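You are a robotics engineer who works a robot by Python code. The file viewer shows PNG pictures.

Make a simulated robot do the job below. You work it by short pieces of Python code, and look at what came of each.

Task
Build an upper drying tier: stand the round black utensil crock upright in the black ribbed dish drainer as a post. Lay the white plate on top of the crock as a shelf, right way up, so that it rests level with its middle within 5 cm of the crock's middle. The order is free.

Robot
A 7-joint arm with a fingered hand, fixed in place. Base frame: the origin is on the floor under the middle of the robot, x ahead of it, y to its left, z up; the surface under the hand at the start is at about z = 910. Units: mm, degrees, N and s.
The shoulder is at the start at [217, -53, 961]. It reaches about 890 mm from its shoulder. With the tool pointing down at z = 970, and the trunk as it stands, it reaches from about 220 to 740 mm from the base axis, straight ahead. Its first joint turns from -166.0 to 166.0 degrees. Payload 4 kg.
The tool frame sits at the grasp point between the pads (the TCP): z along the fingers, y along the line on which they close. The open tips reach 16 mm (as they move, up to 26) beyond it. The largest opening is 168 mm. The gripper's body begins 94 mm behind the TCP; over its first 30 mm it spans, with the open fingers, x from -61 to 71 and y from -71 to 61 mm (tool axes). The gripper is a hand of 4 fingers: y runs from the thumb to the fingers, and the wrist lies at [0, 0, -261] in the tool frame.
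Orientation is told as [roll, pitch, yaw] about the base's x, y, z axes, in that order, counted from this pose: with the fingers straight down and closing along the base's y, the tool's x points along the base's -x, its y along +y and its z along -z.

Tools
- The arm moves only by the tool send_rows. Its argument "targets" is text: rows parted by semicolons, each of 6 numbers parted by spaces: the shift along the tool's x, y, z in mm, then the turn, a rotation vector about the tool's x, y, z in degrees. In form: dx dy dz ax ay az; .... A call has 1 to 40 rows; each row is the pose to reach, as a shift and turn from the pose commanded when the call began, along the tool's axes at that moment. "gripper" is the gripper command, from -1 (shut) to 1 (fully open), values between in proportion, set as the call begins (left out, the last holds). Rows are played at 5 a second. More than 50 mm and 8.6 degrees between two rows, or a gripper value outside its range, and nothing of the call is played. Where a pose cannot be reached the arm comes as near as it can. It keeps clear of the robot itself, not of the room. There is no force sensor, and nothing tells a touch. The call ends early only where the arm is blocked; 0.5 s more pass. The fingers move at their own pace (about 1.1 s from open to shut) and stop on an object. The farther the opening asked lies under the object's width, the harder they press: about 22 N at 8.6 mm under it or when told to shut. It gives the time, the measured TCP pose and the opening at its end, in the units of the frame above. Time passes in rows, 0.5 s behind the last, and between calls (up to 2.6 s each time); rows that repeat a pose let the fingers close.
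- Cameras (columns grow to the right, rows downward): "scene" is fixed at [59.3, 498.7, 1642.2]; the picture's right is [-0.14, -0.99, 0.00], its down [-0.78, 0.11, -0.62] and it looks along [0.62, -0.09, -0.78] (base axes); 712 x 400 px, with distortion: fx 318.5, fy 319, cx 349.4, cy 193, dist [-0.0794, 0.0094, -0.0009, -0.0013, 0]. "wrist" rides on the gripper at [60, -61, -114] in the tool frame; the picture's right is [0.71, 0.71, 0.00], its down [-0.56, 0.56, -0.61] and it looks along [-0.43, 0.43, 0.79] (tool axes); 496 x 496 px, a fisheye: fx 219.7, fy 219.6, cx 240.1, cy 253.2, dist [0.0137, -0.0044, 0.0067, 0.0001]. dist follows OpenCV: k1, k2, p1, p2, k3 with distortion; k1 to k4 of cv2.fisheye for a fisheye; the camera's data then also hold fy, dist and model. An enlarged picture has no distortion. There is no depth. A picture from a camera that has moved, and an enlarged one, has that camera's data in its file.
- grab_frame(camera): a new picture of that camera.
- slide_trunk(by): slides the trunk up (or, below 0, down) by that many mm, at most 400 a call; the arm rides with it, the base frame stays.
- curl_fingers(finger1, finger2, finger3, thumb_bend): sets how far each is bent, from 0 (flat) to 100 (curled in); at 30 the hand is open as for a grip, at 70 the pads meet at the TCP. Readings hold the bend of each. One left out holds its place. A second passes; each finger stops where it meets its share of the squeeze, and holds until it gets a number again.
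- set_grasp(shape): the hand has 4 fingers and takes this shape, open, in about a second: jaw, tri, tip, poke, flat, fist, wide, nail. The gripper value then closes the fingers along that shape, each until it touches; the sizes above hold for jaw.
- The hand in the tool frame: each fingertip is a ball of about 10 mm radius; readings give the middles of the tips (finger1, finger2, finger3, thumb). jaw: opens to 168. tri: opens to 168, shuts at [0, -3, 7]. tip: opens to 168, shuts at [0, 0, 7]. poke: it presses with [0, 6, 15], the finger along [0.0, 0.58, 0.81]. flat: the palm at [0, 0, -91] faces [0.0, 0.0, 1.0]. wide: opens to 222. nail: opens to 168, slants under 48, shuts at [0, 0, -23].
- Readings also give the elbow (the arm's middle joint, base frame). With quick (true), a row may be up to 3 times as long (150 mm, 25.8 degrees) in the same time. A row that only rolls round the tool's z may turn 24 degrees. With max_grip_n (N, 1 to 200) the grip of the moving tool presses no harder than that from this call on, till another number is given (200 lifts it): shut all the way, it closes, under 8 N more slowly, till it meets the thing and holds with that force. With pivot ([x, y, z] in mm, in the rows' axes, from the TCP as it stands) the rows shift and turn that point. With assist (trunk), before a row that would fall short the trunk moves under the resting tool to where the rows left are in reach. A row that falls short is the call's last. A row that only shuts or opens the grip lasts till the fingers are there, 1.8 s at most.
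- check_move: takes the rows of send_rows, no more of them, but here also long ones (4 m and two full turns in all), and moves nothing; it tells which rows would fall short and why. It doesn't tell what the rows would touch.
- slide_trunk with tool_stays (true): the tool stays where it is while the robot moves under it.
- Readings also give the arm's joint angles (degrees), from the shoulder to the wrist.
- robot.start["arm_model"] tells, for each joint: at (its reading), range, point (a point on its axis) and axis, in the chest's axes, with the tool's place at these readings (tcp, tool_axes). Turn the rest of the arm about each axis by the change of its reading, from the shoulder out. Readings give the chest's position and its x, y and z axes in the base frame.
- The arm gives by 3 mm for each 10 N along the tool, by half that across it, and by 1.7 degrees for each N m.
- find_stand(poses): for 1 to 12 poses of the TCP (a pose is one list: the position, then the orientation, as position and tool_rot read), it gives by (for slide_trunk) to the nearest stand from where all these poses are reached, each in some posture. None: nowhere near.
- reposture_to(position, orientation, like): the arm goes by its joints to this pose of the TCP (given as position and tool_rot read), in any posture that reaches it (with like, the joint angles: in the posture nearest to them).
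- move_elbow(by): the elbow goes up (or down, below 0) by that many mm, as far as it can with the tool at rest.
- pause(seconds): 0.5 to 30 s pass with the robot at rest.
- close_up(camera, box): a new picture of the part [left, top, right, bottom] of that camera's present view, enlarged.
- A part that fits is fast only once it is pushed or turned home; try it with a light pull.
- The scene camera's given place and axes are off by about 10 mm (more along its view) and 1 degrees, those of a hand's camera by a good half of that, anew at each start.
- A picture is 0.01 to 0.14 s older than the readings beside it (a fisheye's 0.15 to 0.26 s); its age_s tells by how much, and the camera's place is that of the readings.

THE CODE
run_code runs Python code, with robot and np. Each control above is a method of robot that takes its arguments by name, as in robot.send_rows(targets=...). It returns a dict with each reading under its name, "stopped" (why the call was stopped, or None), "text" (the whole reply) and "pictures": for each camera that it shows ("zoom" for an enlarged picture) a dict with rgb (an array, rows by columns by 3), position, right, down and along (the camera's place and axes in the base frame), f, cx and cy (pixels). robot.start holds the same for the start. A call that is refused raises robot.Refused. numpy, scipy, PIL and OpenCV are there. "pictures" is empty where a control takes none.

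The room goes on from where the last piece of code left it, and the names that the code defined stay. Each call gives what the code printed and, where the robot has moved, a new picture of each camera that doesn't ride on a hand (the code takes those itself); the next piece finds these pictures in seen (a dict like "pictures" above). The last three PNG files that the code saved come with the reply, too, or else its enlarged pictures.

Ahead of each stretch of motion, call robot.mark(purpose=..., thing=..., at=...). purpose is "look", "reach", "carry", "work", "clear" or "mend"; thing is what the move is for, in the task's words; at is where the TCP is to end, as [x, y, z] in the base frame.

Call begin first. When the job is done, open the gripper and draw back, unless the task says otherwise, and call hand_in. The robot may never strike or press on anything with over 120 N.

Request:
begin()

```text
The code runs in /workdir/runs/start0.
clock: 0.0
position: [451.9, -69.9, 1177.8]
tool_rot: [-0.1, 0.0, -0.1]
finger_gap: 168.2
shape: jaw
bend: [30.0, 30.0, 30.0, 30.0]
fingertips: [[92.6, -0.9, 6.4], [-0.4, 93.3, 7.6], [-93.3, 0.1, 7.6], [-0.3, -92.6, 6.9]]
joint angles: [18.6, -14.4, -12.2, 81.5, -0.3, 110.7, -93.8]
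elbow: [198.8, -50.0, 1306.1]
trunk travel left (down, up): [-525.0, 65.0]
chest position: [0.3, -0.0, 1040.4]
chest axes: [[1.0, -0.0004, 0.0], [0.0004, 1.0, 0.0], [0.0, 0.0, 1.0]]
at 0 s; pictures: scene
```

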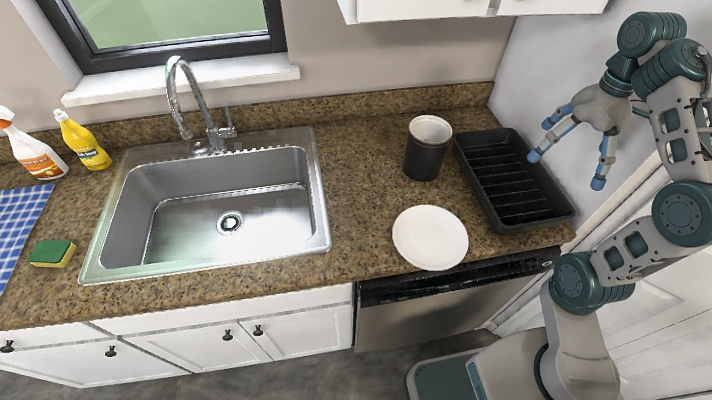

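```python
from PIL import Image
import json
print({k:v for k,v in robot.start.items() if k not in('pictures','text')})
p=robot.start['pictures']
for k,v in p.items(): print(k,{a:b for a,b in v.items() if a!='rgb'})
r=robot.close_up(camera='scene',box=[370,90,600,290])
z=r['pictures']['zoom']; print({a:b for a,b in z.items() if a!='rgb'}, z['rgb'].shape)
Image.fromarray(z['rgb']).save('z0.png')
w=robot.grab_frame(camera='wrist')['pictures']['wrist']; print({a:b for a,b in w.items() if a!='rgb'})
Image.fromarray(w['rgb']).resize((992,992),Image.LANCZOS).save('w0.png')
```

```text
{'stopped': None, 'clock': 0.0, 'position': [451.9, -69.9, 1177.8], 'tool_rot': [-0.1, 0.0, -0.1], 'finger_gap': 168.2, 'shape': 'jaw', 'bend': [30.0, 30.0, 30.0, 30.0], 'fingertips': [[92.6, -0.9, 6.4], [-0.4, 93.3, 7.6], [-93.3, 0.1, 7.6], [-0.3, -92.6, 6.9]], 'joint angles': [18.6, -14.4, -12.2, 81.5, -0.3, 110.7, -93.8], 'elbow': [198.8, -50.0, 1306.1], 'trunk travel left (down, up)': [-525.0, 65.0], 'chest position': [0.3, -0.0, 1040.4], 'chest axes': [[1.0, -0.0004, 0.0], [0.0004, 1.0, 0.0], [0.0, 0.0, 1.0]], 'arm_model': {'at': [18.56, -14.43, -12.24, 81.53, -0.27, 110.7, -93.84], 'range': [[-164.0, 164.0], [-135.0, 135.0], [-84.0, 118.0], [2.0, 147.0], [-84.0, 84.0], [-115.0, 115.0], [-172.0, 172.0]], 'point': [[60.0, 0.0, -159.7], [217.4, -52.9, -79.7], [217.4, -52.9, 0.1], [196.9, -51.4, 264.0], [381.6, -64.7, 372.4], [451.5, -69.4, 398.9], [451.5, -69.6, 328.9]], 'axis': [[0.0, 0.0, -1.0], [0.0, 0.0, -1.0], [0.072, 0.9974, 0.0], [0.072, 0.9974, 0.0], [0.3527, -0.0254, -0.9354], [0.0677, 0.9977, -0.0016], [-0.0001, -0.0016, -1.0]], 'slides': [False, False, False, False, False, False, False], 'tcp': [451.5, -69.9, 138.1], 'tool_axes': [[-1.0, 0.0007, 0.0001], [0.0007, 1.0, -0.0016], [-0.0001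, -0.0016, -1.0]]}}
scene {'position': array([  59.3,  498.7, 1642.2]), 'right': array([-0.1429, -0.9897,  0.    ]), 'down': array([-0.7752,  0.1119, -0.6217]), 'along': array([ 0.6154, -0.0888, -0.7832]), 'f': 318.5, 'cx': 349.4, 'cy': 193.0, 'fy': 319.0, 'dist': array([-0.0794,  0.0094, -0.0009, -0.0013,  0.    ]), 'model': 'radial', 'age_s': 0.044}
wrist {'position': array([ 390.5, -131.2, 1293. ]), 'right': array([-0.7078,  0.7064, -0.002 ]), 'down': array([0.5575, 0.5603, 0.6125]), 'along': array([ 0.4338,  0.4324, -0.7905]), 'f': 219.7, 'cx': 240.1, 'cy': 253.2, 'fy': 219.6, 'dist': array([ 0.0137, -0.0044,  0.0067,  0.0001]), 'model': 'fisheye', 'age_s': 0.172}
{'position': array([  59.3,  498.7, 1642.2]), 'right': array([-0.1429, -0.9897,  0.    ]), 'down': array([-0.7752,  0.1119, -0.6217]), 'along': array([ 0.6154, -0.0888, -0.7832]), 'f': 595.9, 'cx': 86.7, 'cy': 204.1, 'age_s': 0.044} (398, 712, 3)
{'position': array([ 390.5, -131.2, 1293. ]), 'right': array([-0.7078,  0.7064, -0.002 ]), 'down': array([0.5575, 0.5603, 0.6125]), 'along': array([ 0.4338,  0.4324, -0.7905]), 'f': 219.7, 'cx': 240.1, 'cy': 253.2, 'fy': 219.6, 'dist': array([ 0.0137, -0.0044,  0.0067,  0.0001]), 'model': 'fisheye', 'age_s': 0.172}
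at 0 s; pictures: z0.png, w0.png
```

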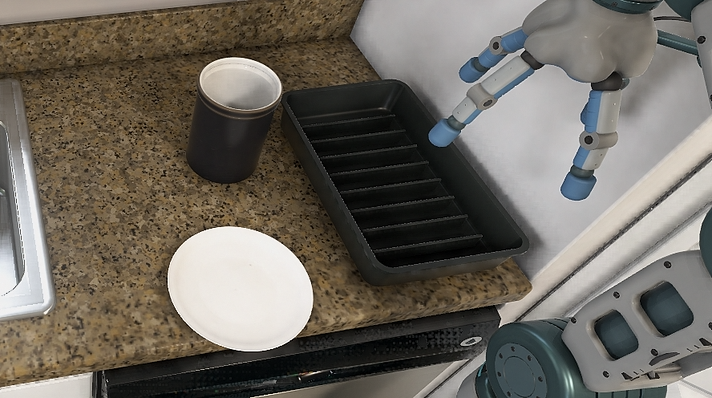

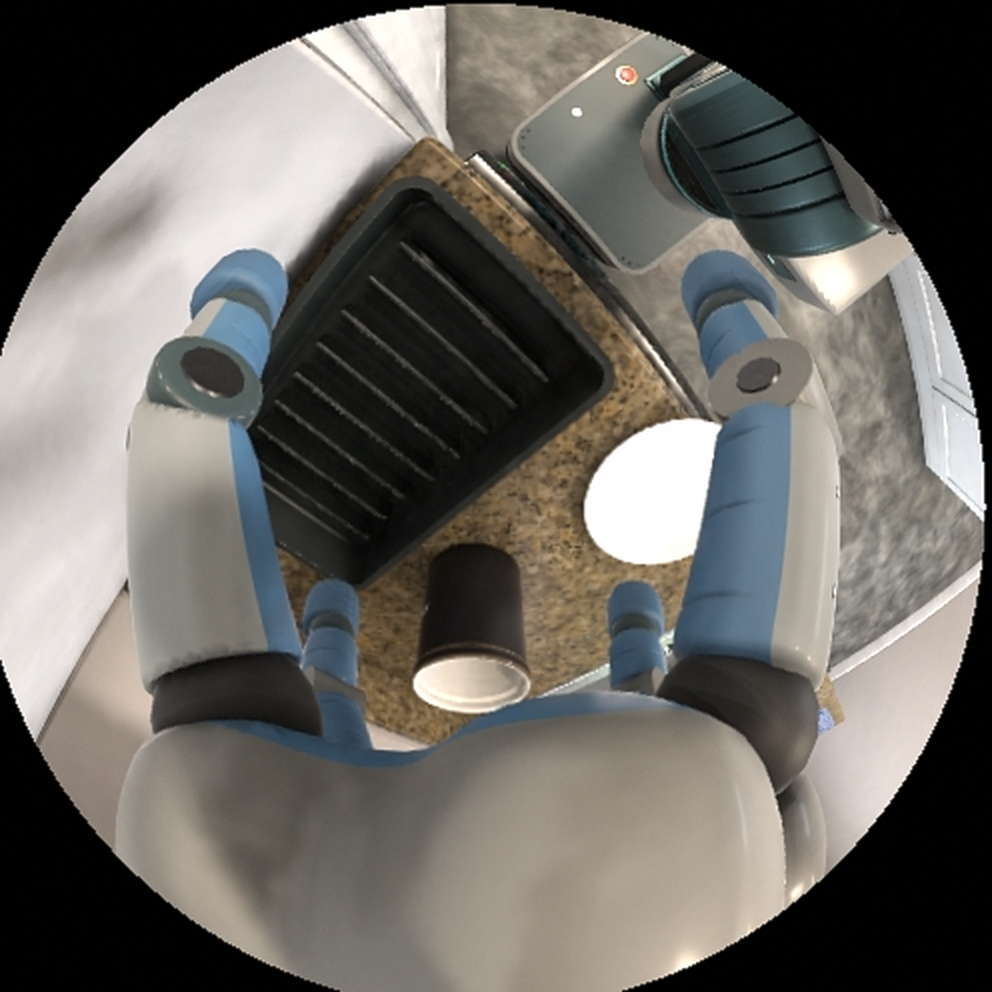

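```python
import cv2
def cam(v): return {a:b for a,b in v.items()}
Z={}
def zoom(camera,box,name,scale=1):
    z=robot.close_up(camera=camera,box=box)['pictures']['zoom']
    Z[name]=z
    im=Image.fromarray(z['rgb'])
    if scale!=1: im=im.resize((int(im.width*scale),int(im.height*scale)),Image.LANCZOS)
    im.save(name+'.png')
    print(name,z['rgb'].shape,{a:(np.round(b,3).tolist() if isinstance(b,np.ndarray) else b) for a,b in z.items() if a!='rgb'})
    return z
zoom('scene',[390,105,470,190],'crock_s',2)
zoom('scene',[380,195,480,280],'plate_s',2)
zoom('scene',[440,115,590,245],'dr_s',2)
```

```text
crock_s (398, 712, 3) {'position': [59.3, 498.7, 1642.2], 'right': [-0.143, -0.99, 0.0], 'down': [-0.775, 0.112, -0.622], 'along': [0.615, -0.089, -0.783], 'f': 1467.0, 'cx': -20.8, 'cy': 411.6, 'age_s': 0.044}
plate_s (398, 712, 3) {'position': [59.3, 498.7, 1642.2], 'right': [-0.143, -0.99, 0.0], 'down': [-0.775, 0.112, -0.622], 'along': [0.615, -0.089, -0.783], 'f': 1458.7, 'cx': -20.0, 'cy': -9.1, 'age_s': 0.044}
dr_s (398, 712, 3) {'position': [59.3, 498.7, 1642.2], 'right': [-0.143, -0.99, 0.0], 'down': [-0.775, 0.112, -0.622], 'along': [0.615, -0.089, -0.783], 'f': 925.1, 'cx': -146.1, 'cy': 238.2, 'age_s': 0.044}
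at 0 s; pictures: crock_s.png, plate_s.png, dr_s.png
```

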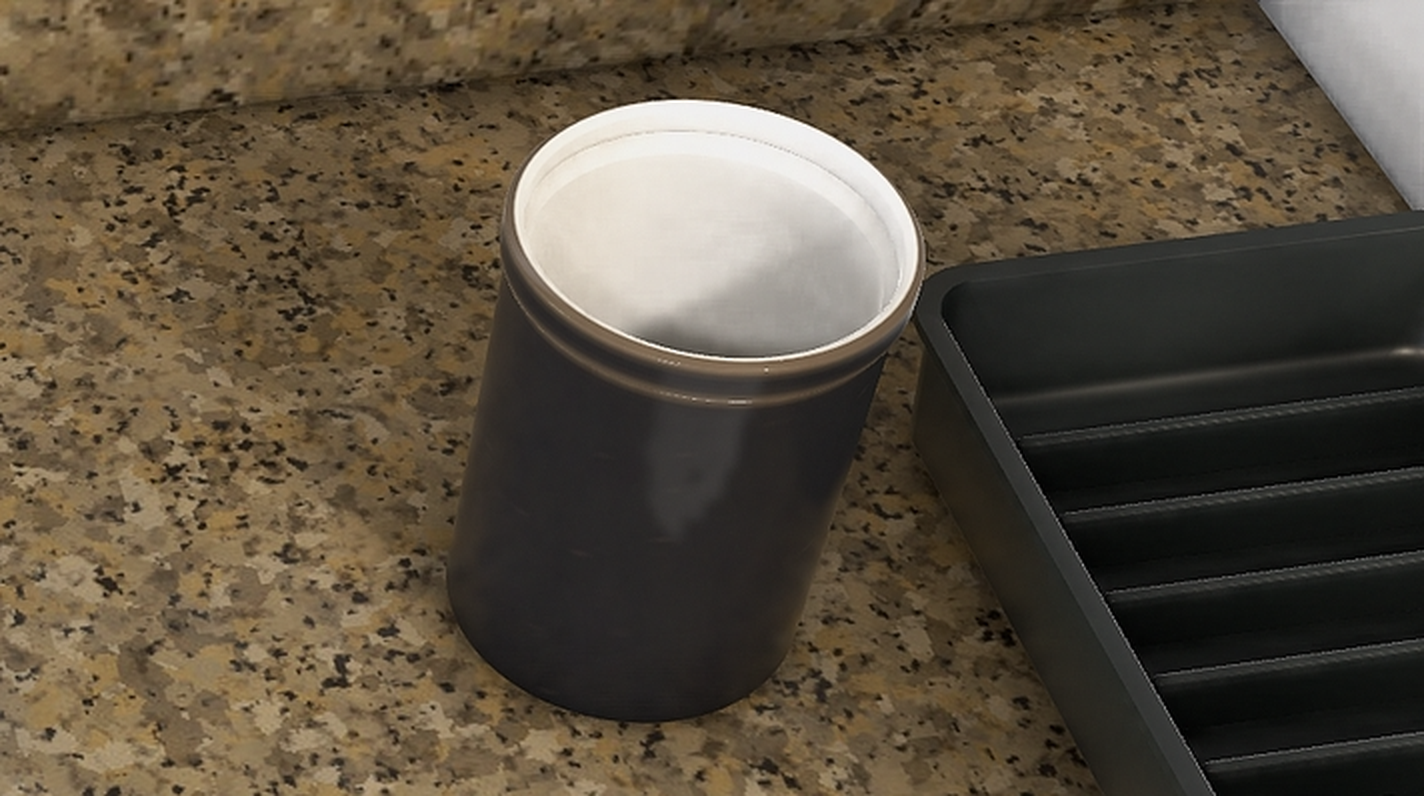

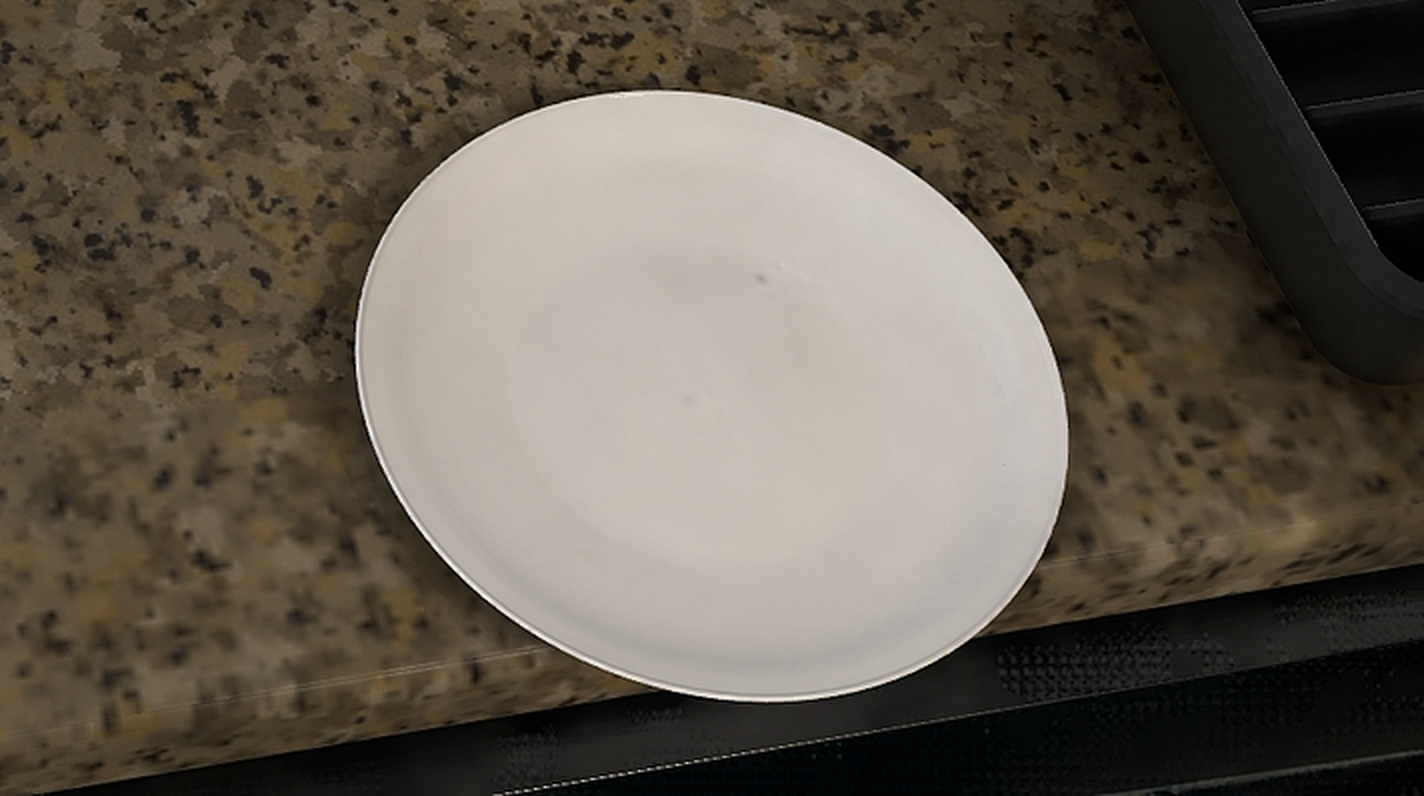

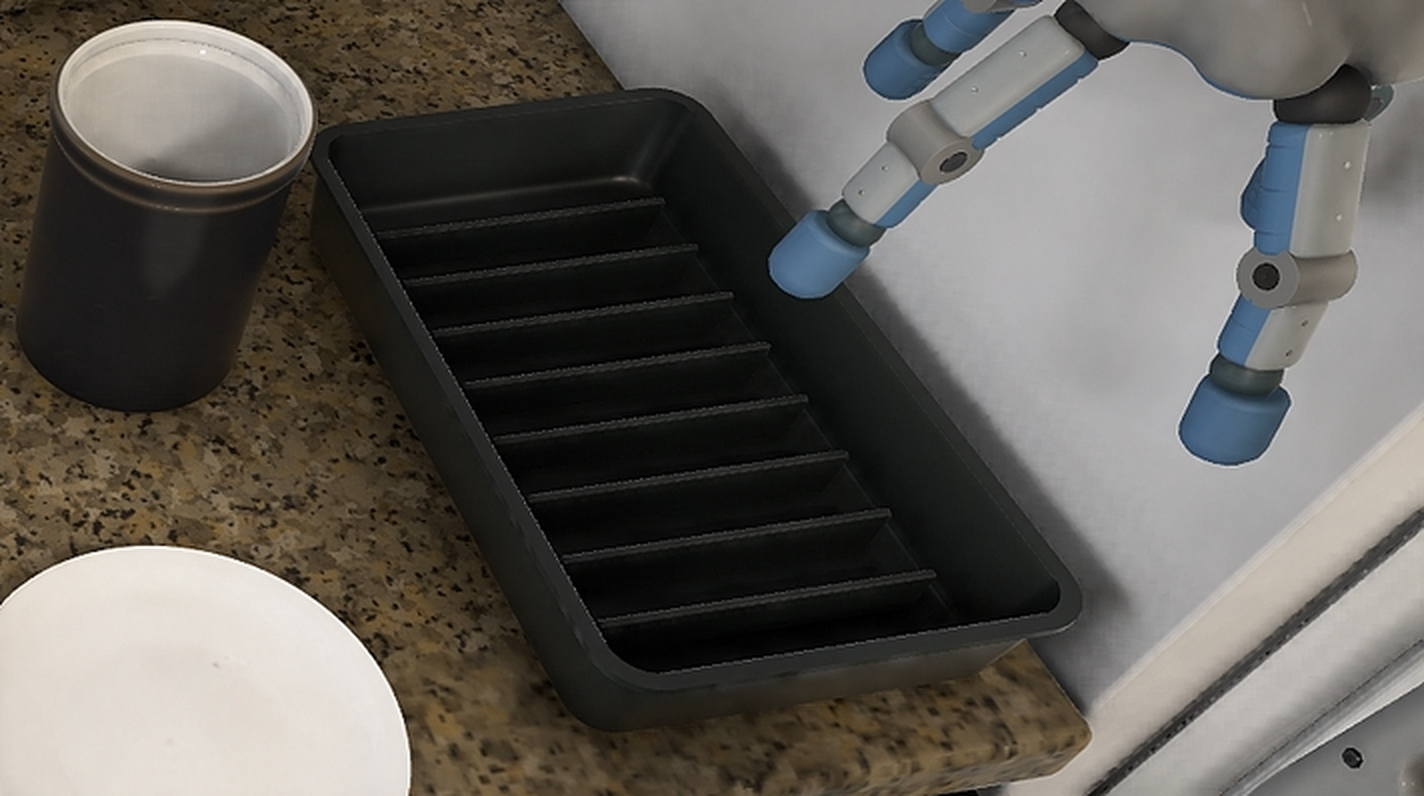

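```python
zoom('wrist',[190,255,280,370],'crock_w',2)
zoom('wrist',[280,190,380,300],'plate_w',2)
zoom('wrist',[110,70,320,310],'dr_w',2)
```

```text
crock_w (496, 496, 3) {'position': [390.5, -131.2, 1293.0], 'right': [-0.708, 0.706, -0.002], 'down': [0.558, 0.56, 0.612], 'along': [0.434, 0.432, -0.79], 'f': 841.9, 'cx': 270.4, 'cy': -7.0, 'age_s': 0.172}
plate_w (496, 496, 3) {'position': [390.5, -131.2, 1293.0], 'right': [-0.708, 0.706, -0.002], 'down': [0.558, 0.56, 0.612], 'along': [0.434, 0.432, -0.79], 'f': 836.1, 'cx': -146.4, 'cy': 286.6, 'age_s': 0.172}
dr_w (496, 496, 3) {'position': [390.5, -131.2, 1293.0], 'right': [-0.708, 0.706, -0.002], 'down': [0.558, 0.56, 0.612], 'along': [0.434, 0.432, -0.79], 'f': 312.3, 'cx': 312.1, 'cy': 402.2, 'age_s': 0.172}
at 0 s; pictures: crock_w.png, plate_w.png, dr_w.png
```

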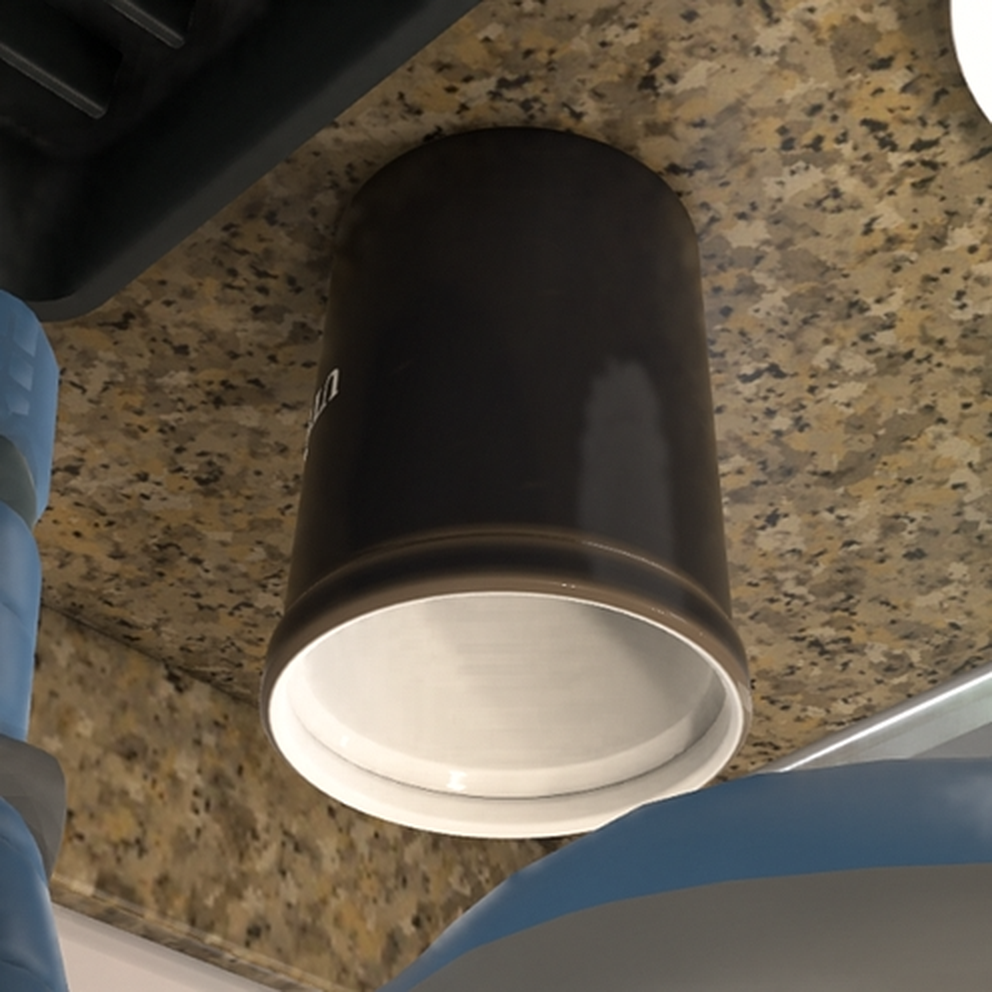

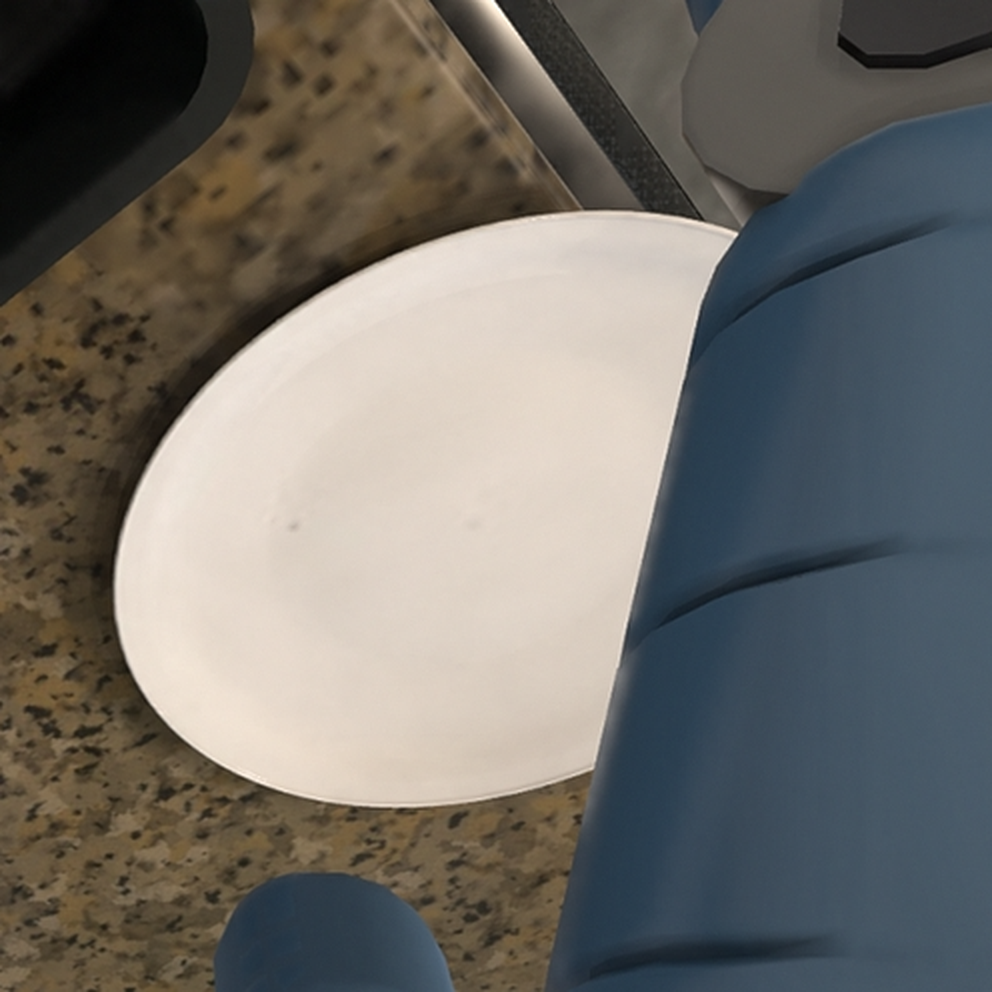

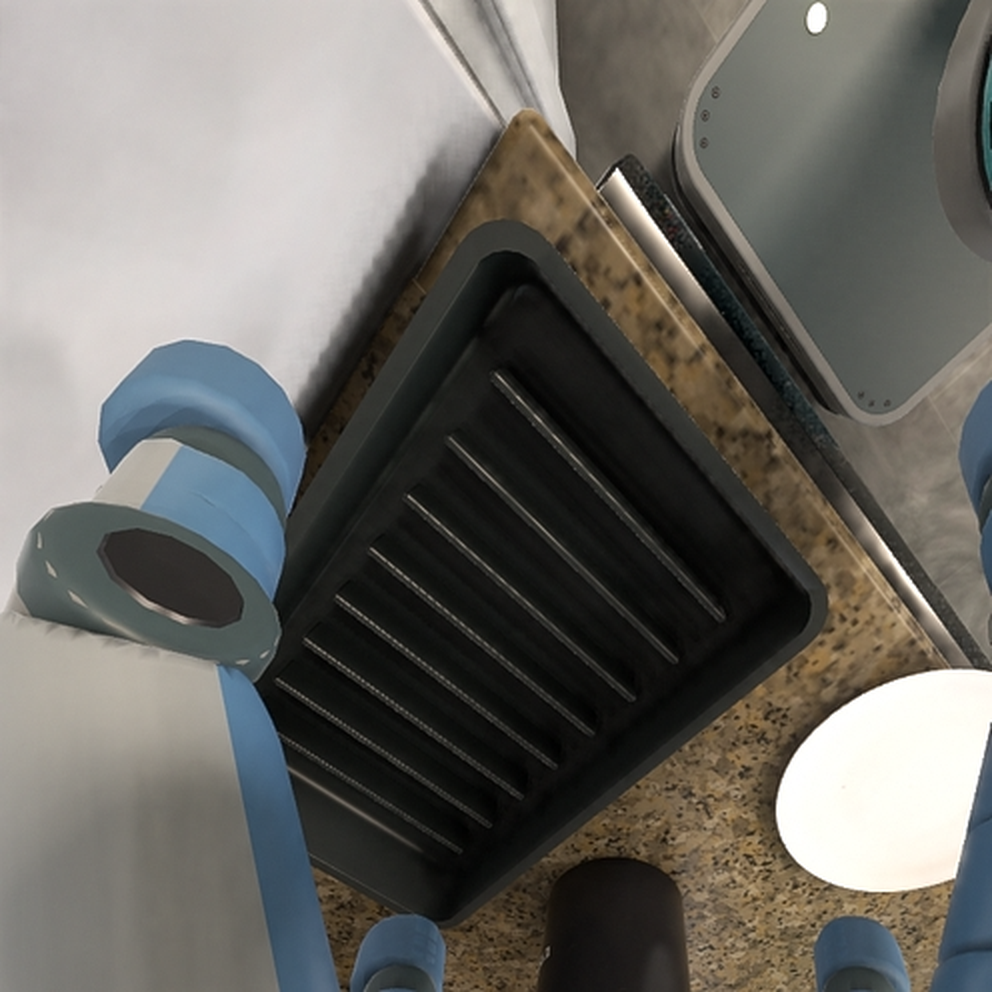

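```python
from scipy.optimize import least_squares
from scipy.spatial.transform import Rotation as Rot
np.set_printoptions(precision=1,suppress=True,linewidth=160)
def ray(z,u,v,s=1):
    u=(u+.5)/s-.5; v=(v+.5)/s-.5
    fy=z.get('fy',z['f'])
    x=(u-z['cx'])/z['f']; y=(v-z['cy'])/fy
    if z.get('model')=='radial':
        K=np.array([[z['f'],0,z['cx']],[0,fy,z['cy']],[0,0,1]])
        x,y=cv2.undistortPoints(np.array([[[u,v]]],float),K,np.array(z['dist']))[0,0]
    elif z.get('model')=='fisheye':
        K=np.array([[z['f'],0,z['cx']],[0,fy,z['cy']],[0,0,1]])
        x,y=cv2.fisheye.undistortPoints(np.array([[[u,v]]],float),K,np.array(z['dist']))[0,0]
    d=np.array(z['along'])+x*np.array(z['right'])+y*np.array(z['down'])
    return np.array(z['position'],float),d/np.linalg.norm(d)
def onz(z,u,v,h,s=1):
    o,d=ray(z,u,v,s); return o+d*(h-o[2])/d[2]
def tri(*rs):
    A=np.zeros((3,3));b=np.zeros(3)
    for o,d in rs:
        M=np.eye(3)-np.outer(d,d);A+=M;b+=M@o
    p=np.linalg.solve(A,b)
    return p,[round(float(np.linalg.norm(np.cross(p-o,d))),1) for o,d in rs]
def proj(z,P,s=1):
    P=np.atleast_2d(P)-np.array(z['position'])
    x=P@z['right'];y=P@z['down'];w=P@z['along']
    u=z['cx']+z['f']*x/w; v=z['cy']+z.get('fy',z['f'])*y/w
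    return np.c_[(u+.5)*s-.5,(v+.5)*s-.5]
print('spot',tri(ray(Z['plate_s'],761,278,2),ray(Z['plate_w'],294,526,2)))
print('centre spot',tri(ray(Z['plate_s'],688,400,2),ray(Z['plate_w'],473,523,2)))
S=[(934,574),(889,512),(847,454),(807,398),(769,345),(732,295),(697,246),(663,201)]
W=[(497,373),(449,438),(408,496),(371,549),(337,598),(306,641),(277,681)]
for s,w in zip(S,W): print('rib',tri(ray(Z['dr_s'],*s,2),ray(Z['dr_w'],*w,2)))
print('counter corner',tri(ray(Z['dr_s'],1088,735,2),ray(Z['dr_w'],524,112,2)))
```

```text
spot (array([481.6, 193.6, 904.9]), [10.1, 10.1])
centre spot (array([444. , 227.6, 906.4]), [9.9, 9.9])
rib (array([ 463.5, -153.5,  928.5]), [16.7, 16.7])
rib (array([ 504.4, -155.7,  921.9]), [16.2, 16.2])
rib (array([ 545.1, -157.1,  916.3]), [15.5, 15.5])
rib (array([ 586.6, -158.3,  911.5]), [14.5, 14.5])
rib (array([ 628.8, -159.3,  907.3]), [13.1, 13.1])
rib (array([ 671.4, -160.6,  902.5]), [12.0, 12.0])
rib (array([ 714.3, -161.7,  899.2]), [10.8, 10.8])
counter corner (array([ 386. , -200.8,  905.3]), [17.3, 17.3])
at 0 s; pictures: none, as the robot has not moved
```

```python
from PIL import ImageDraw
def Rtool(rpy):
    return Rot.from_euler('xyz',rpy,degrees=True).as_matrix()@np.diag([-1,1,-1.])
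st=robot.start
R0=Rtool(st['tool_rot']);P0=np.array(st['position'])
tips=np.array(st['fingertips'])@R0.T+P0
print(tips)
z=zoom('scene',[515,70,665,200],'hand_s',2)
im=Image.open('hand_s.png');d=ImageDraw.Draw(im)
for u,v in proj(z,tips,2): d.ellipse([u-4,v-4,u+4,v+4],fill='red'); print(u,v)
im.save('hand_s.png')
z=zoom('wrist',[70,100,420,350],'hand_w',2)
im=Image.open('hand_w.png');d=ImageDraw.Draw(im)
for u,v in proj(z,tips,2): d.ellipse([u-4,v-4,u+4,v+4],fill='red'); print(u,v)
im.save('hand_w.png')
```

```text
[[ 359.3  -70.6 1171.4]
 [ 452.5   23.4 1170. ]
 [ 545.2  -70.  1170.2]
 [ 452.  -162.5 1171.1]]
hand_s (398, 712, 3) {'position': [59.3, 498.7, 1642.2], 'right': [-0.143, -0.99, 0.0], 'down': [-0.775, 0.112, -0.622], 'along': [0.615, -0.089, -0.783], 'f': 885.2, 'cx': -364.7, 'cy': 375.2, 'age_s': 0.044}
797.3252428095833 740.4233763309647
392.5211783299968 576.4913349173348
485.63878950234596 389.37676286408214
853.3978581160146 524.6849890471984
hand_w (496, 496, 3) {'position': [390.5, -131.2, 1293.0], 'right': [-0.708, 0.706, -0.002], 'down': [0.558, 0.56, 0.612], 'along': [0.434, 0.432, -0.79], 'f': 193.3, 'cx': 236.0, 'cy': 298.6, 'age_s': 0.172}
703.884899007458 391.7388335726736
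605.3081715634472 690.528676418485
338.6640775269421 689.6253717701977
241.58792210823162 393.2842530654583
at 0 s; pictures: hand_s.png, hand_w.png
```

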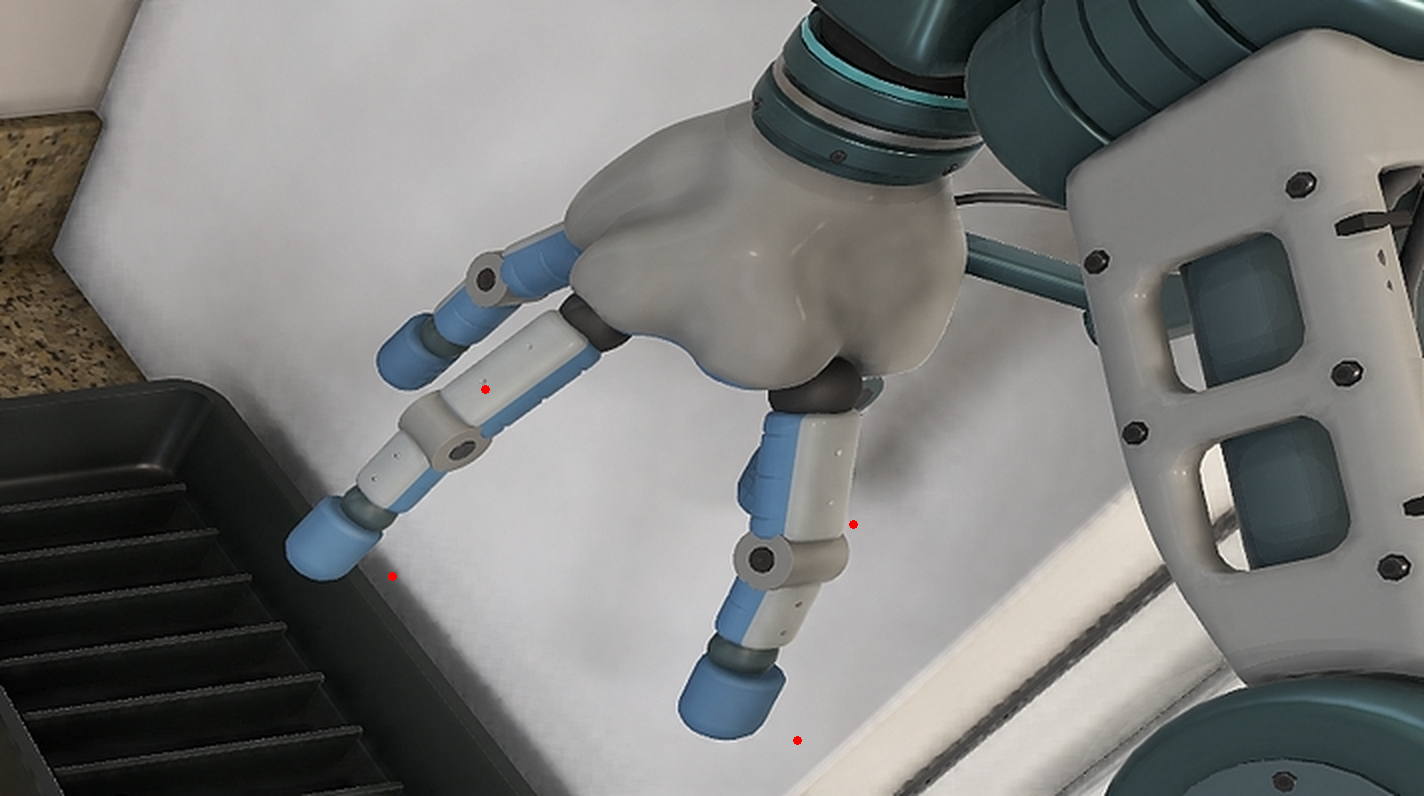

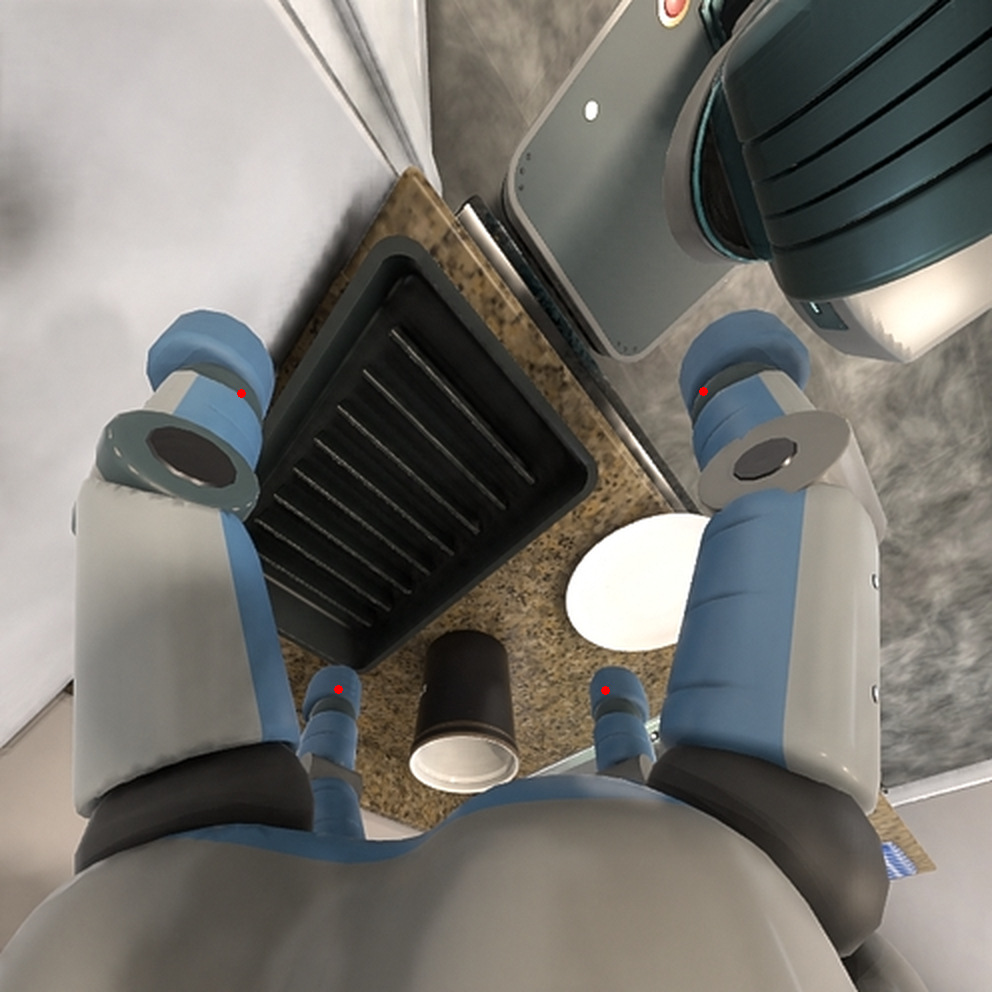

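```python
def zq(camera,box):
    return robot.close_up(camera=camera,box=box)['pictures']['zoom']
SZ=[zq('scene',[x,y,x+118,y+66]) for x in (300,400,490) for y in (90,150,210)]
WZ=[zq('wrist',[x,y,x+82,y+82]) for x,y in [(170,60),(230,100),(270,160),(220,220),(280,230),(170,260),(240,280),(160,310)]]
def ortho(z,h,xr=(330,1000),yr=(-250,500),res=1.):
    xs=np.arange(xr[1],xr[0],-res);ys=np.arange(yr[1],yr[0],-res)
    X,Y=np.meshgrid(xs,ys,indexing='ij')
    P=np.c_[X.ravel(),Y.ravel(),np.full(X.size,h)]
    uv=proj(z,P).astype(np.float32)
    w=(P-np.array(z['position']))@z['along']
    uv[w<=0]=-100
    im=cv2.remap(z['rgb'],uv[:,0].reshape(X.shape),uv[:,1].reshape(X.shape),cv2.INTER_LINEAR)
    H,Wd=z['rgb'].shape[:2]
    m=((uv[:,0]>1)&(uv[:,0]<Wd-2)&(uv[:,1]>1)&(uv[:,1]<H-2)).reshape(X.shape)
    return im,m
def mosaic(zs,h,**k):
    out=None
    for z in zs:
        im,m=ortho(z,h,**k)
        if out is None: out=np.zeros_like(im)
        out[m]=im[m]
    return out
OS=mosaic(SZ,910);OW=mosaic(WZ,910)
Image.fromarray(np.hstack([OS,OW])).save('ortho.png')
```

```text
at 0 s; pictures: ortho.png
```

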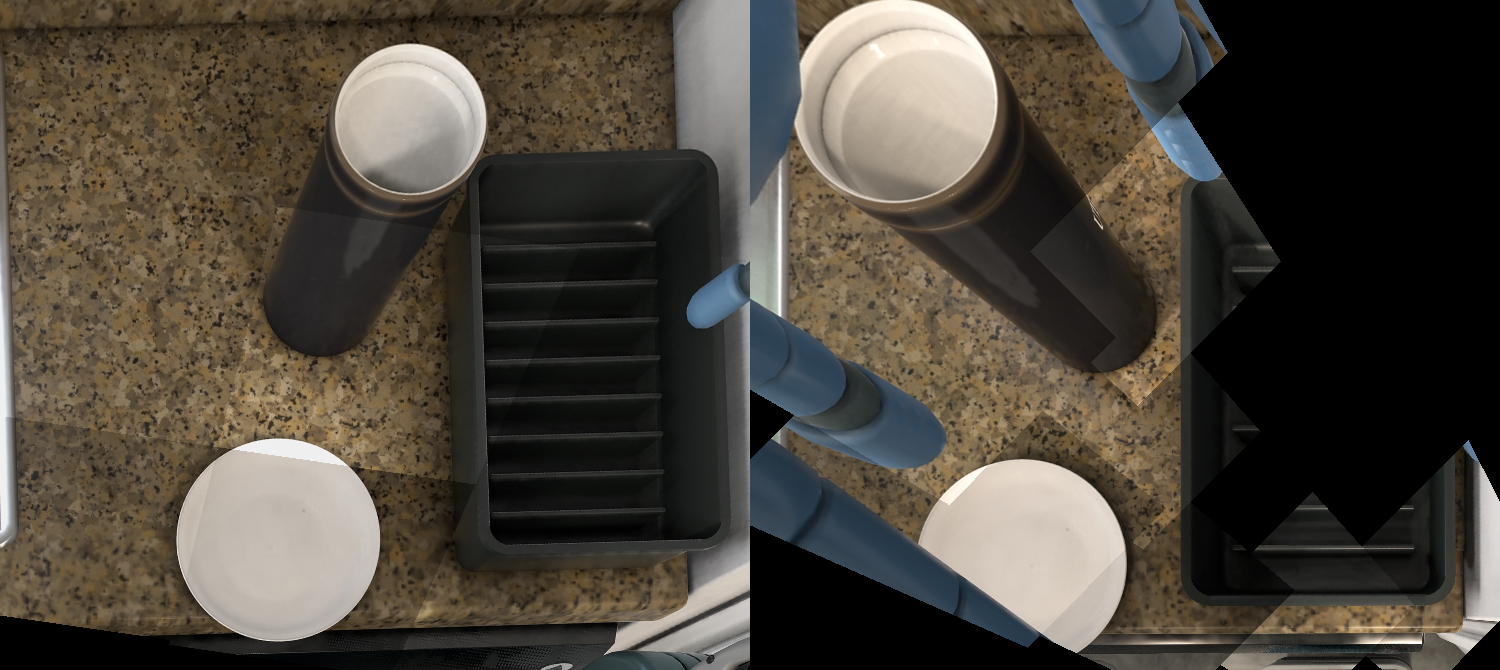

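```python
def hp(im):
    g=cv2.cvtColor(im,cv2.COLOR_RGB2GRAY).astype(np.float32)
    g=np.log(g+8)
    return cv2.GaussianBlur(g,(0,0),1.0)-cv2.GaussianBlur(g,(0,0),6)
def granite(im):
    f=cv2.GaussianBlur(im,(0,0),3).astype(float)
    return (f[...,0]>f[...,2]*1.35)&(f[...,0]>45)
def match(A,B,half=16,step=16,srch=40,thr=.55):
    a,b=hp(A),hp(B);ma=granite(A);out=[]
    for i in range(half,a.shape[0]-half,step):
        for j in range(half,a.shape[1]-half,step):
            if ma[i-half:i+half+1,j-half:j+half+1].mean()<.98: continue
            t=a[i-half:i+half+1,j-half:j+half+1]
            i0,j0=max(0,i-half-srch),max(0,j-half-srch)
            w=b[i0:i+half+srch+1,j0:j+half+srch+1]
            c=cv2.matchTemplate(w,t,cv2.TM_CCOEFF_NORMED)
            k=np.unravel_index(np.argmax(c),c.shape)
            if c[k]<thr or min(k)==0 or k[0]==c.shape[0]-1 or k[1]==c.shape[1]-1: continue
            di=.5*(c[k[0]-1,k[1]]-c[k[0]+1,k[1]])/(c[k[0]-1,k[1]]-2*c[k]+c[k[0]+1,k[1]])
            dj=.5*(c[k[0],k[1]-1]-c[k[0],k[1]+1])/(c[k[0],k[1]-1]-2*c[k]+c[k[0],k[1]+1])
            out.append((i,j,i0+k[0]+half+di,j0+k[1]+half+dj,c[k]))
    return np.array(out)
M=match(OW,OS)
print(len(M))
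for m in M[::3]: print(1000-m[0],500-m[1],np.round([m[0]-m[2],m[1]-m[3]],1),round(m[4],2))
```

```text
177
968.0 228.0 [12.4 28.4] 0.57
952.0 212.0 [13.3 37.2] 0.85
936.0 228.0 [13.1 36.8] 0.85
936.0 180.0 [14.4 37. ] 0.96
920.0 180.0 [14.4 36.3] 0.95
904.0 196.0 [14.  35.8] 0.98
904.0 148.0 [15.2 36.1] 0.97
888.0 164.0 [14.7 35.5] 0.95
872.0 164.0 [14.9 34.8] 0.97
856.0 164.0 [15.  34.2] 0.98
840.0 148.0 [15.2 34.6] 0.59
792.0 420.0 [ 8.7 30.7] 0.83
776.0 404.0 [ 9. 30.] 0.96
760.0 436.0 [ 8.2 29.4] 0.97
760.0 388.0 [ 9.2 29.7] 0.96
744.0 436.0 [ 8.2 28.9] 0.98
744.0 388.0 [ 9.5 29.1] 0.95
744.0 340.0 [10.5 29.3] 0.64
728.0 404.0 [ 9.2 28.7] 0.96
728.0 356.0 [10.3 28.8] 0.96
712.0 436.0 [ 8.4 27.9] 0.96
712.0 388.0 [ 9.6 27.8] 0.95
712.0 340.0 [10.8 28.3] 0.94
696.0 420.0 [ 8.8 27.2] 0.97
696.0 372.0 [10.1 27.7] 0.96
696.0 324.0 [11.2 27.8] 0.97
680.0 388.0 [ 9.8 26.9] 0.98
680.0 340.0 [10.9 27.1] 0.97
680.0 292.0 [12.2 27.4] 0.96
664.0 388.0 [ 9.8 26.4] 0.97
664.0 340.0 [11.  26.5] 0.95
664.0 292.0 [12.3 26.9] 0.97
648.0 340.0 [11.  25.9] 0.98
648.0 292.0 [12.5 26.3] 0.94
648.0 244.0 [13.4 26.6] 0.93
632.0 308.0 [11.9 25.6] 0.96
632.0 260.0 [13.2 25.8] 0.98
616.0 308.0 [12.  25.1] 0.97
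616.0 260.0 [13.3 25.5] 0.95
616.0 212.0 [14.3 26. ] 0.97
616.0 132.0 [16.4 26.1] 0.86
600.0 292.0 [12.6 24.5] 0.94
600.0 244.0 [13.6 25. ] 0.94
600.0 196.0 [14.6 25.4] 0.91
600.0 116.0 [16.7 25.9] 0.87
584.0 260.0 [13.3 24.2] 0.94
584.0 212.0 [14.5 24.7] 0.89
584.0 164.0 [15.5 25.2] 0.95
584.0 116.0 [16.7 25.7] 0.89
568.0 260.0 [13.6 23.6] 0.94
568.0 212.0 [14.8 24.1] 0.91
568.0 164.0 [15.5 24.7] 0.84
568.0 116.0 [17.  24.9] 0.99
552.0 148.0 [16.  24.4] 0.76
552.0 100.0 [17.5 24.8] 0.96
536.0 100.0 [17.6 24. ] 0.96
520.0 100.0 [18.  23.3] 0.73
504.0 116.0 [17.5 23. ] 0.64
408.0 84.0 [19.3 19.7] 0.82
at 0 s; pictures: none, as the robot has not moved
```

```python
CS=np.array(Z['dr_s']['position']);CW=np.array(Z['dr_w']['position'])
def unit(v): return v/np.linalg.norm(v,axis=-1,keepdims=True)
G=M[M[:,4]>.88]
PW=np.c_[1000-G[:,0],500-G[:,1],np.full(len(G),910.)];PS=np.c_[1000-G[:,2],500-G[:,3],np.full(len(G),910.)]
dW=unit(PW-CW);dS=unit(PS-CS)
pairs=[(ray(Z['plate_s'],761,278,2)[1],ray(Z['plate_w'],294,526,2)[1]),(ray(Z['plate_s'],688,400,2)[1],ray(Z['plate_w'],473,523,2)[1])]+[(ray(Z['dr_s'],*s,2)[1],ray(Z['dr_w'],*w,2)[1]) for s,w in zip(S,W)]
tipobs=[(tips[0],ray(Z['hand_s'],727,703,2)[1]),(tips[1],ray(Z['hand_s'],321,548,2)[1]),(tips[2],ray(Z['hand_s'],404,364,2)[1])]
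def unpack(x):
    return Rot.from_rotvec(x[0:3],degrees=True).as_matrix(),x[3:6],Rot.from_rotvec(x[6:9],degrees=True).as_matrix(),x[9:12],x[12]
def res(x,verbose=False):
    Rs,ts,Rw,tw,h=unpack(x)
    a=dS@Rs.T;b=dW@Rw.T;cs=CS+ts;cw=CW+tw
    A=cs+a*((h-cs[2])/a[:,2])[:,None];B=cw+b*((h-cw[2])/b[:,2])[:,None]
    r1=((A-B)[:,:2]/.6).ravel()
    r2=[]
    for s,w in pairs:
        n=unit(np.cross(Rs@s,Rw@w));r2.append((cs-cw)@n/1.)
    r3=np.concatenate([np.cross(p-cs,Rs@d)/2.5 for p,d in tipobs])
    pr=np.r_[x[0:3]/.8,x[3:6]/10,x[6:9]/.5,x[9:12]/4,(h-910)/4]
    if verbose: print('tex rms',np.std(r1)*.6,'pairs',np.round(r2,1),'tips',r3*2.5)
    return np.r_[r1,r2,r3,pr]
x0=np.zeros(13);x0[12]=910
sol=least_squares(res,x0,loss='soft_l1');X=sol.x
np.set_printoptions(precision=2)
print(X);res(X,True)
print(np.sqrt(np.diag(np.linalg.inv(sol.jac.T@sol.jac))))
```

```text
[ -0.26  -0.21  -1.68  -5.85  -4.49  -2.93  -0.05  -0.3   -0.06   2.29   3.28  -2.57 910.  ]
tex rms 0.11103154141400583 pairs [ 0.4  0.3  0.4  0.2  0.2  0.2 -0.3 -0.2  0.1] tips [-2.18  0.8  -2.38 -0.29 -0.33  0.08  0.74 -0.44  1.3 ]
[0.12 0.1  0.43 6.07 6.27 5.1  0.06 0.1  0.43 2.53 3.21 2.78 3.38]
at 0 s; pictures: none, as the robot has not moved
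```

```python
def setcal(X):
    global Rs,ts,RwT,twT,HC
    Rs,ts,Rw,tw,HC=unpack(X)
    RwT=R0.T@Rw@R0; twT=R0.T@tw
setcal(X)
def cs_(z):
    c=dict(z)
    c['position']=np.array(z['position'])+ts
    for k in('right','down','along'): c[k]=Rs@np.array(z[k])
    return c
def cw_(z,Rt):
    c=dict(z);Rw=Rt@RwT@Rt.T
    c['position']=np.array(z['position'])+Rt@twT
    for k in('right','down','along'): c[k]=Rw@np.array(z[k])
    return c
C={k:(cs_(v) if k.endswith('_s') else cw_(v,R0)) for k,v in Z.items()}
print('spot',tri(ray(C['plate_s'],761,278,2),ray(C['plate_w'],294,526,2)))
print('centre spot',tri(ray(C['plate_s'],688,400,2),ray(C['plate_w'],473,523,2)))
for s,w in zip(S,W): print('rib',tri(ray(C['dr_s'],*s,2),ray(C['dr_w'],*w,2)))
def contour(z,seed,thr=150):
    g=z['rgb'].min(axis=2)
    m=(g>thr).astype(np.uint8)
    n,l=cv2.connectedComponents(m)
    m=(l==l[seed[1],seed[0]]).astype(np.uint8)
    c=max(cv2.findContours(m,cv2.RETR_EXTERNAL,cv2.CHAIN_APPROX_NONE)[0],key=len)[:,0,:]
    return c.astype(float)
def rays(z,pts,s=1): return np.array([ray(z,u,v,s)[1] for u,v in pts])
def fitcircle(obs,x0):
    def f(x):
        out=[]
        for o,d in obs:
            P=o+d*((x[2]-o[2])/d[:,2])[:,None]
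            out.append(np.hypot(P[:,0]-x[0],P[:,1]-x[1])-x[3])
        return np.concatenate(out)
    s=least_squares(f,x0,loss='cauchy',f_scale=.5);return s.x,np.median(abs(s.fun))
a=contour(C['plate_s'],(350,200),120)[::4];b=contour(C['plate_w'],(200,250),130)[::4];b=b[b[:,0]<285]
print('plate',fitcircle([(C['plate_s']['position'],rays(C['plate_s'],a)),(C['plate_w']['position'],rays(C['plate_w'],b))],[450,240,925,100]))
a=contour(C['crock_s'],(330,90),150)[::3];b=contour(C['crock_w'],(200,360),150)[::3]
print('crock',fitcircle([(C['crock_s']['position'],rays(C['crock_s'],a)),(C['crock_w']['position'],rays(C['crock_w'],b))],[690,180,1070,58]))
for u,v in [(450,600),(500,680),(640,722),(740,700),(790,650)]: print('base s',onz(C['crock_s'],u,v,910,2))
for u,v in [(360,185),(430,142),(510,127),(620,150),(690,215)]: print('base w',onz(C['crock_w'],u,v,910,2))
OS=mosaic([cs_(z) for z in SZ],910);OW=mosaic([C['dr_w']]+[cw_(z,R0) for z in WZ],910)
Image.fromarray(np.hstack([OS,OW])).save('ortho.png')
```

```text
spot (array([473.78, 179.11, 916.34]), [0.2, 0.2])
centre spot (array([438.24, 213.46, 915.74]), [0.2, 0.2])
rib (array([ 450.34, -156.85,  941.2 ]), [0.2, 0.2])
rib (array([ 487.79, -157.37,  940.51]), [0.1, 0.1])
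rib (array([ 524.11, -157.13,  940.71]), [0.1, 0.1])
rib (array([ 560.41, -156.64,  941.47]), [0.1, 0.1])
rib (array([ 596.77, -156.11,  942.27]), [0.2, 0.2])
rib (array([ 633.36, -156.12,  941.78]), [0.1, 0.1])
rib (array([ 670.24, -156.16,  941.9 ]), [0.1, 0.1])
plate (array([438.29, 210.73, 930.  ,  98.69]), np.float64(0.19380631005665805))
crock (array([ 688.87,  153.04, 1070.19,   59.07]), np.float64(0.22278124661323417))
base s [696.18 210.02 910.  ]
base s [658.34 203.62 910.  ]
base s [632.86 163.57 910.  ]
base s [636.48 127.98 910.  ]
base s [654.9 104.  910. ]
base w [701.14  96.04 910.  ]
base w [671.75  99.   910.  ]
base w [649.67 111.98 910.  ]
base w [632.34 142.7  910.  ]
base w [636.01 179.21 910.  ]
at 0 s; pictures: ortho.png
```

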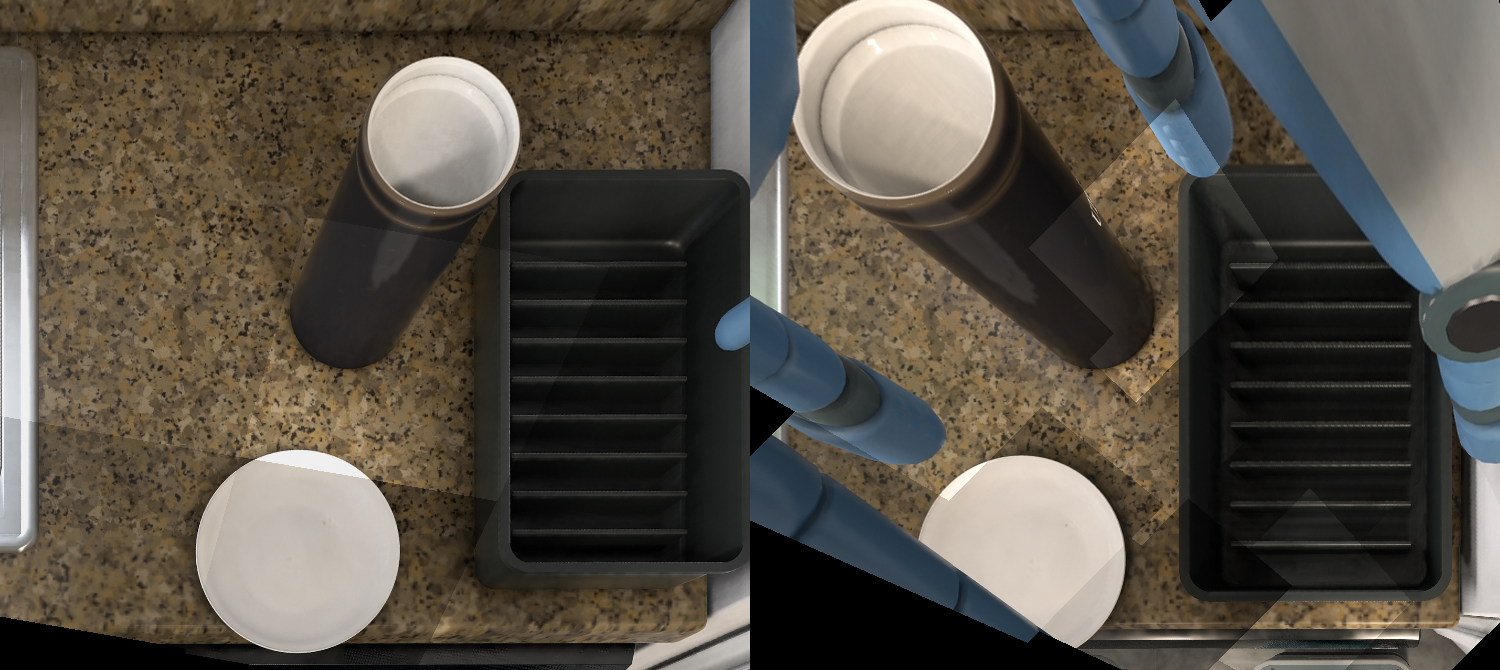

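```python
zoom('scene',[300,0,420,68],'cabL_s',2)
zoom('scene',[500,0,660,90],'cabR_s',2)
zoom('scene',[512,0,712,230],'arm_s',2)
```

```text
cabL_s (398, 712, 3) {'position': [59.3, 498.7, 1642.2], 'right': [-0.143, -0.99, 0.0], 'down': [-0.775, 0.112, -0.622], 'along': [0.615, -0.089, -0.783], 'f': 1737.1, 'cx': 294.7, 'cy': 1086.1, 'age_s': 0.044}
cabR_s (398, 712, 3) {'position': [59.3, 498.7, 1642.2], 'right': [-0.143, -0.99, 0.0], 'down': [-0.775, 0.112, -0.622], 'along': [0.615, -0.089, -0.783], 'f': 1155.0, 'cx': -557.3, 'cy': 780.7, 'age_s': 0.044}
arm_s (398, 712, 3) {'position': [59.3, 498.7, 1642.2], 'right': [-0.143, -0.99, 0.0], 'down': [-0.775, 0.112, -0.622], 'along': [0.615, -0.089, -0.783], 'f': 481.2, 'cx': 54.5, 'cy': 334.1, 'age_s': 0.044}
at 0 s; pictures: cabL_s.png, cabR_s.png, arm_s.png
```

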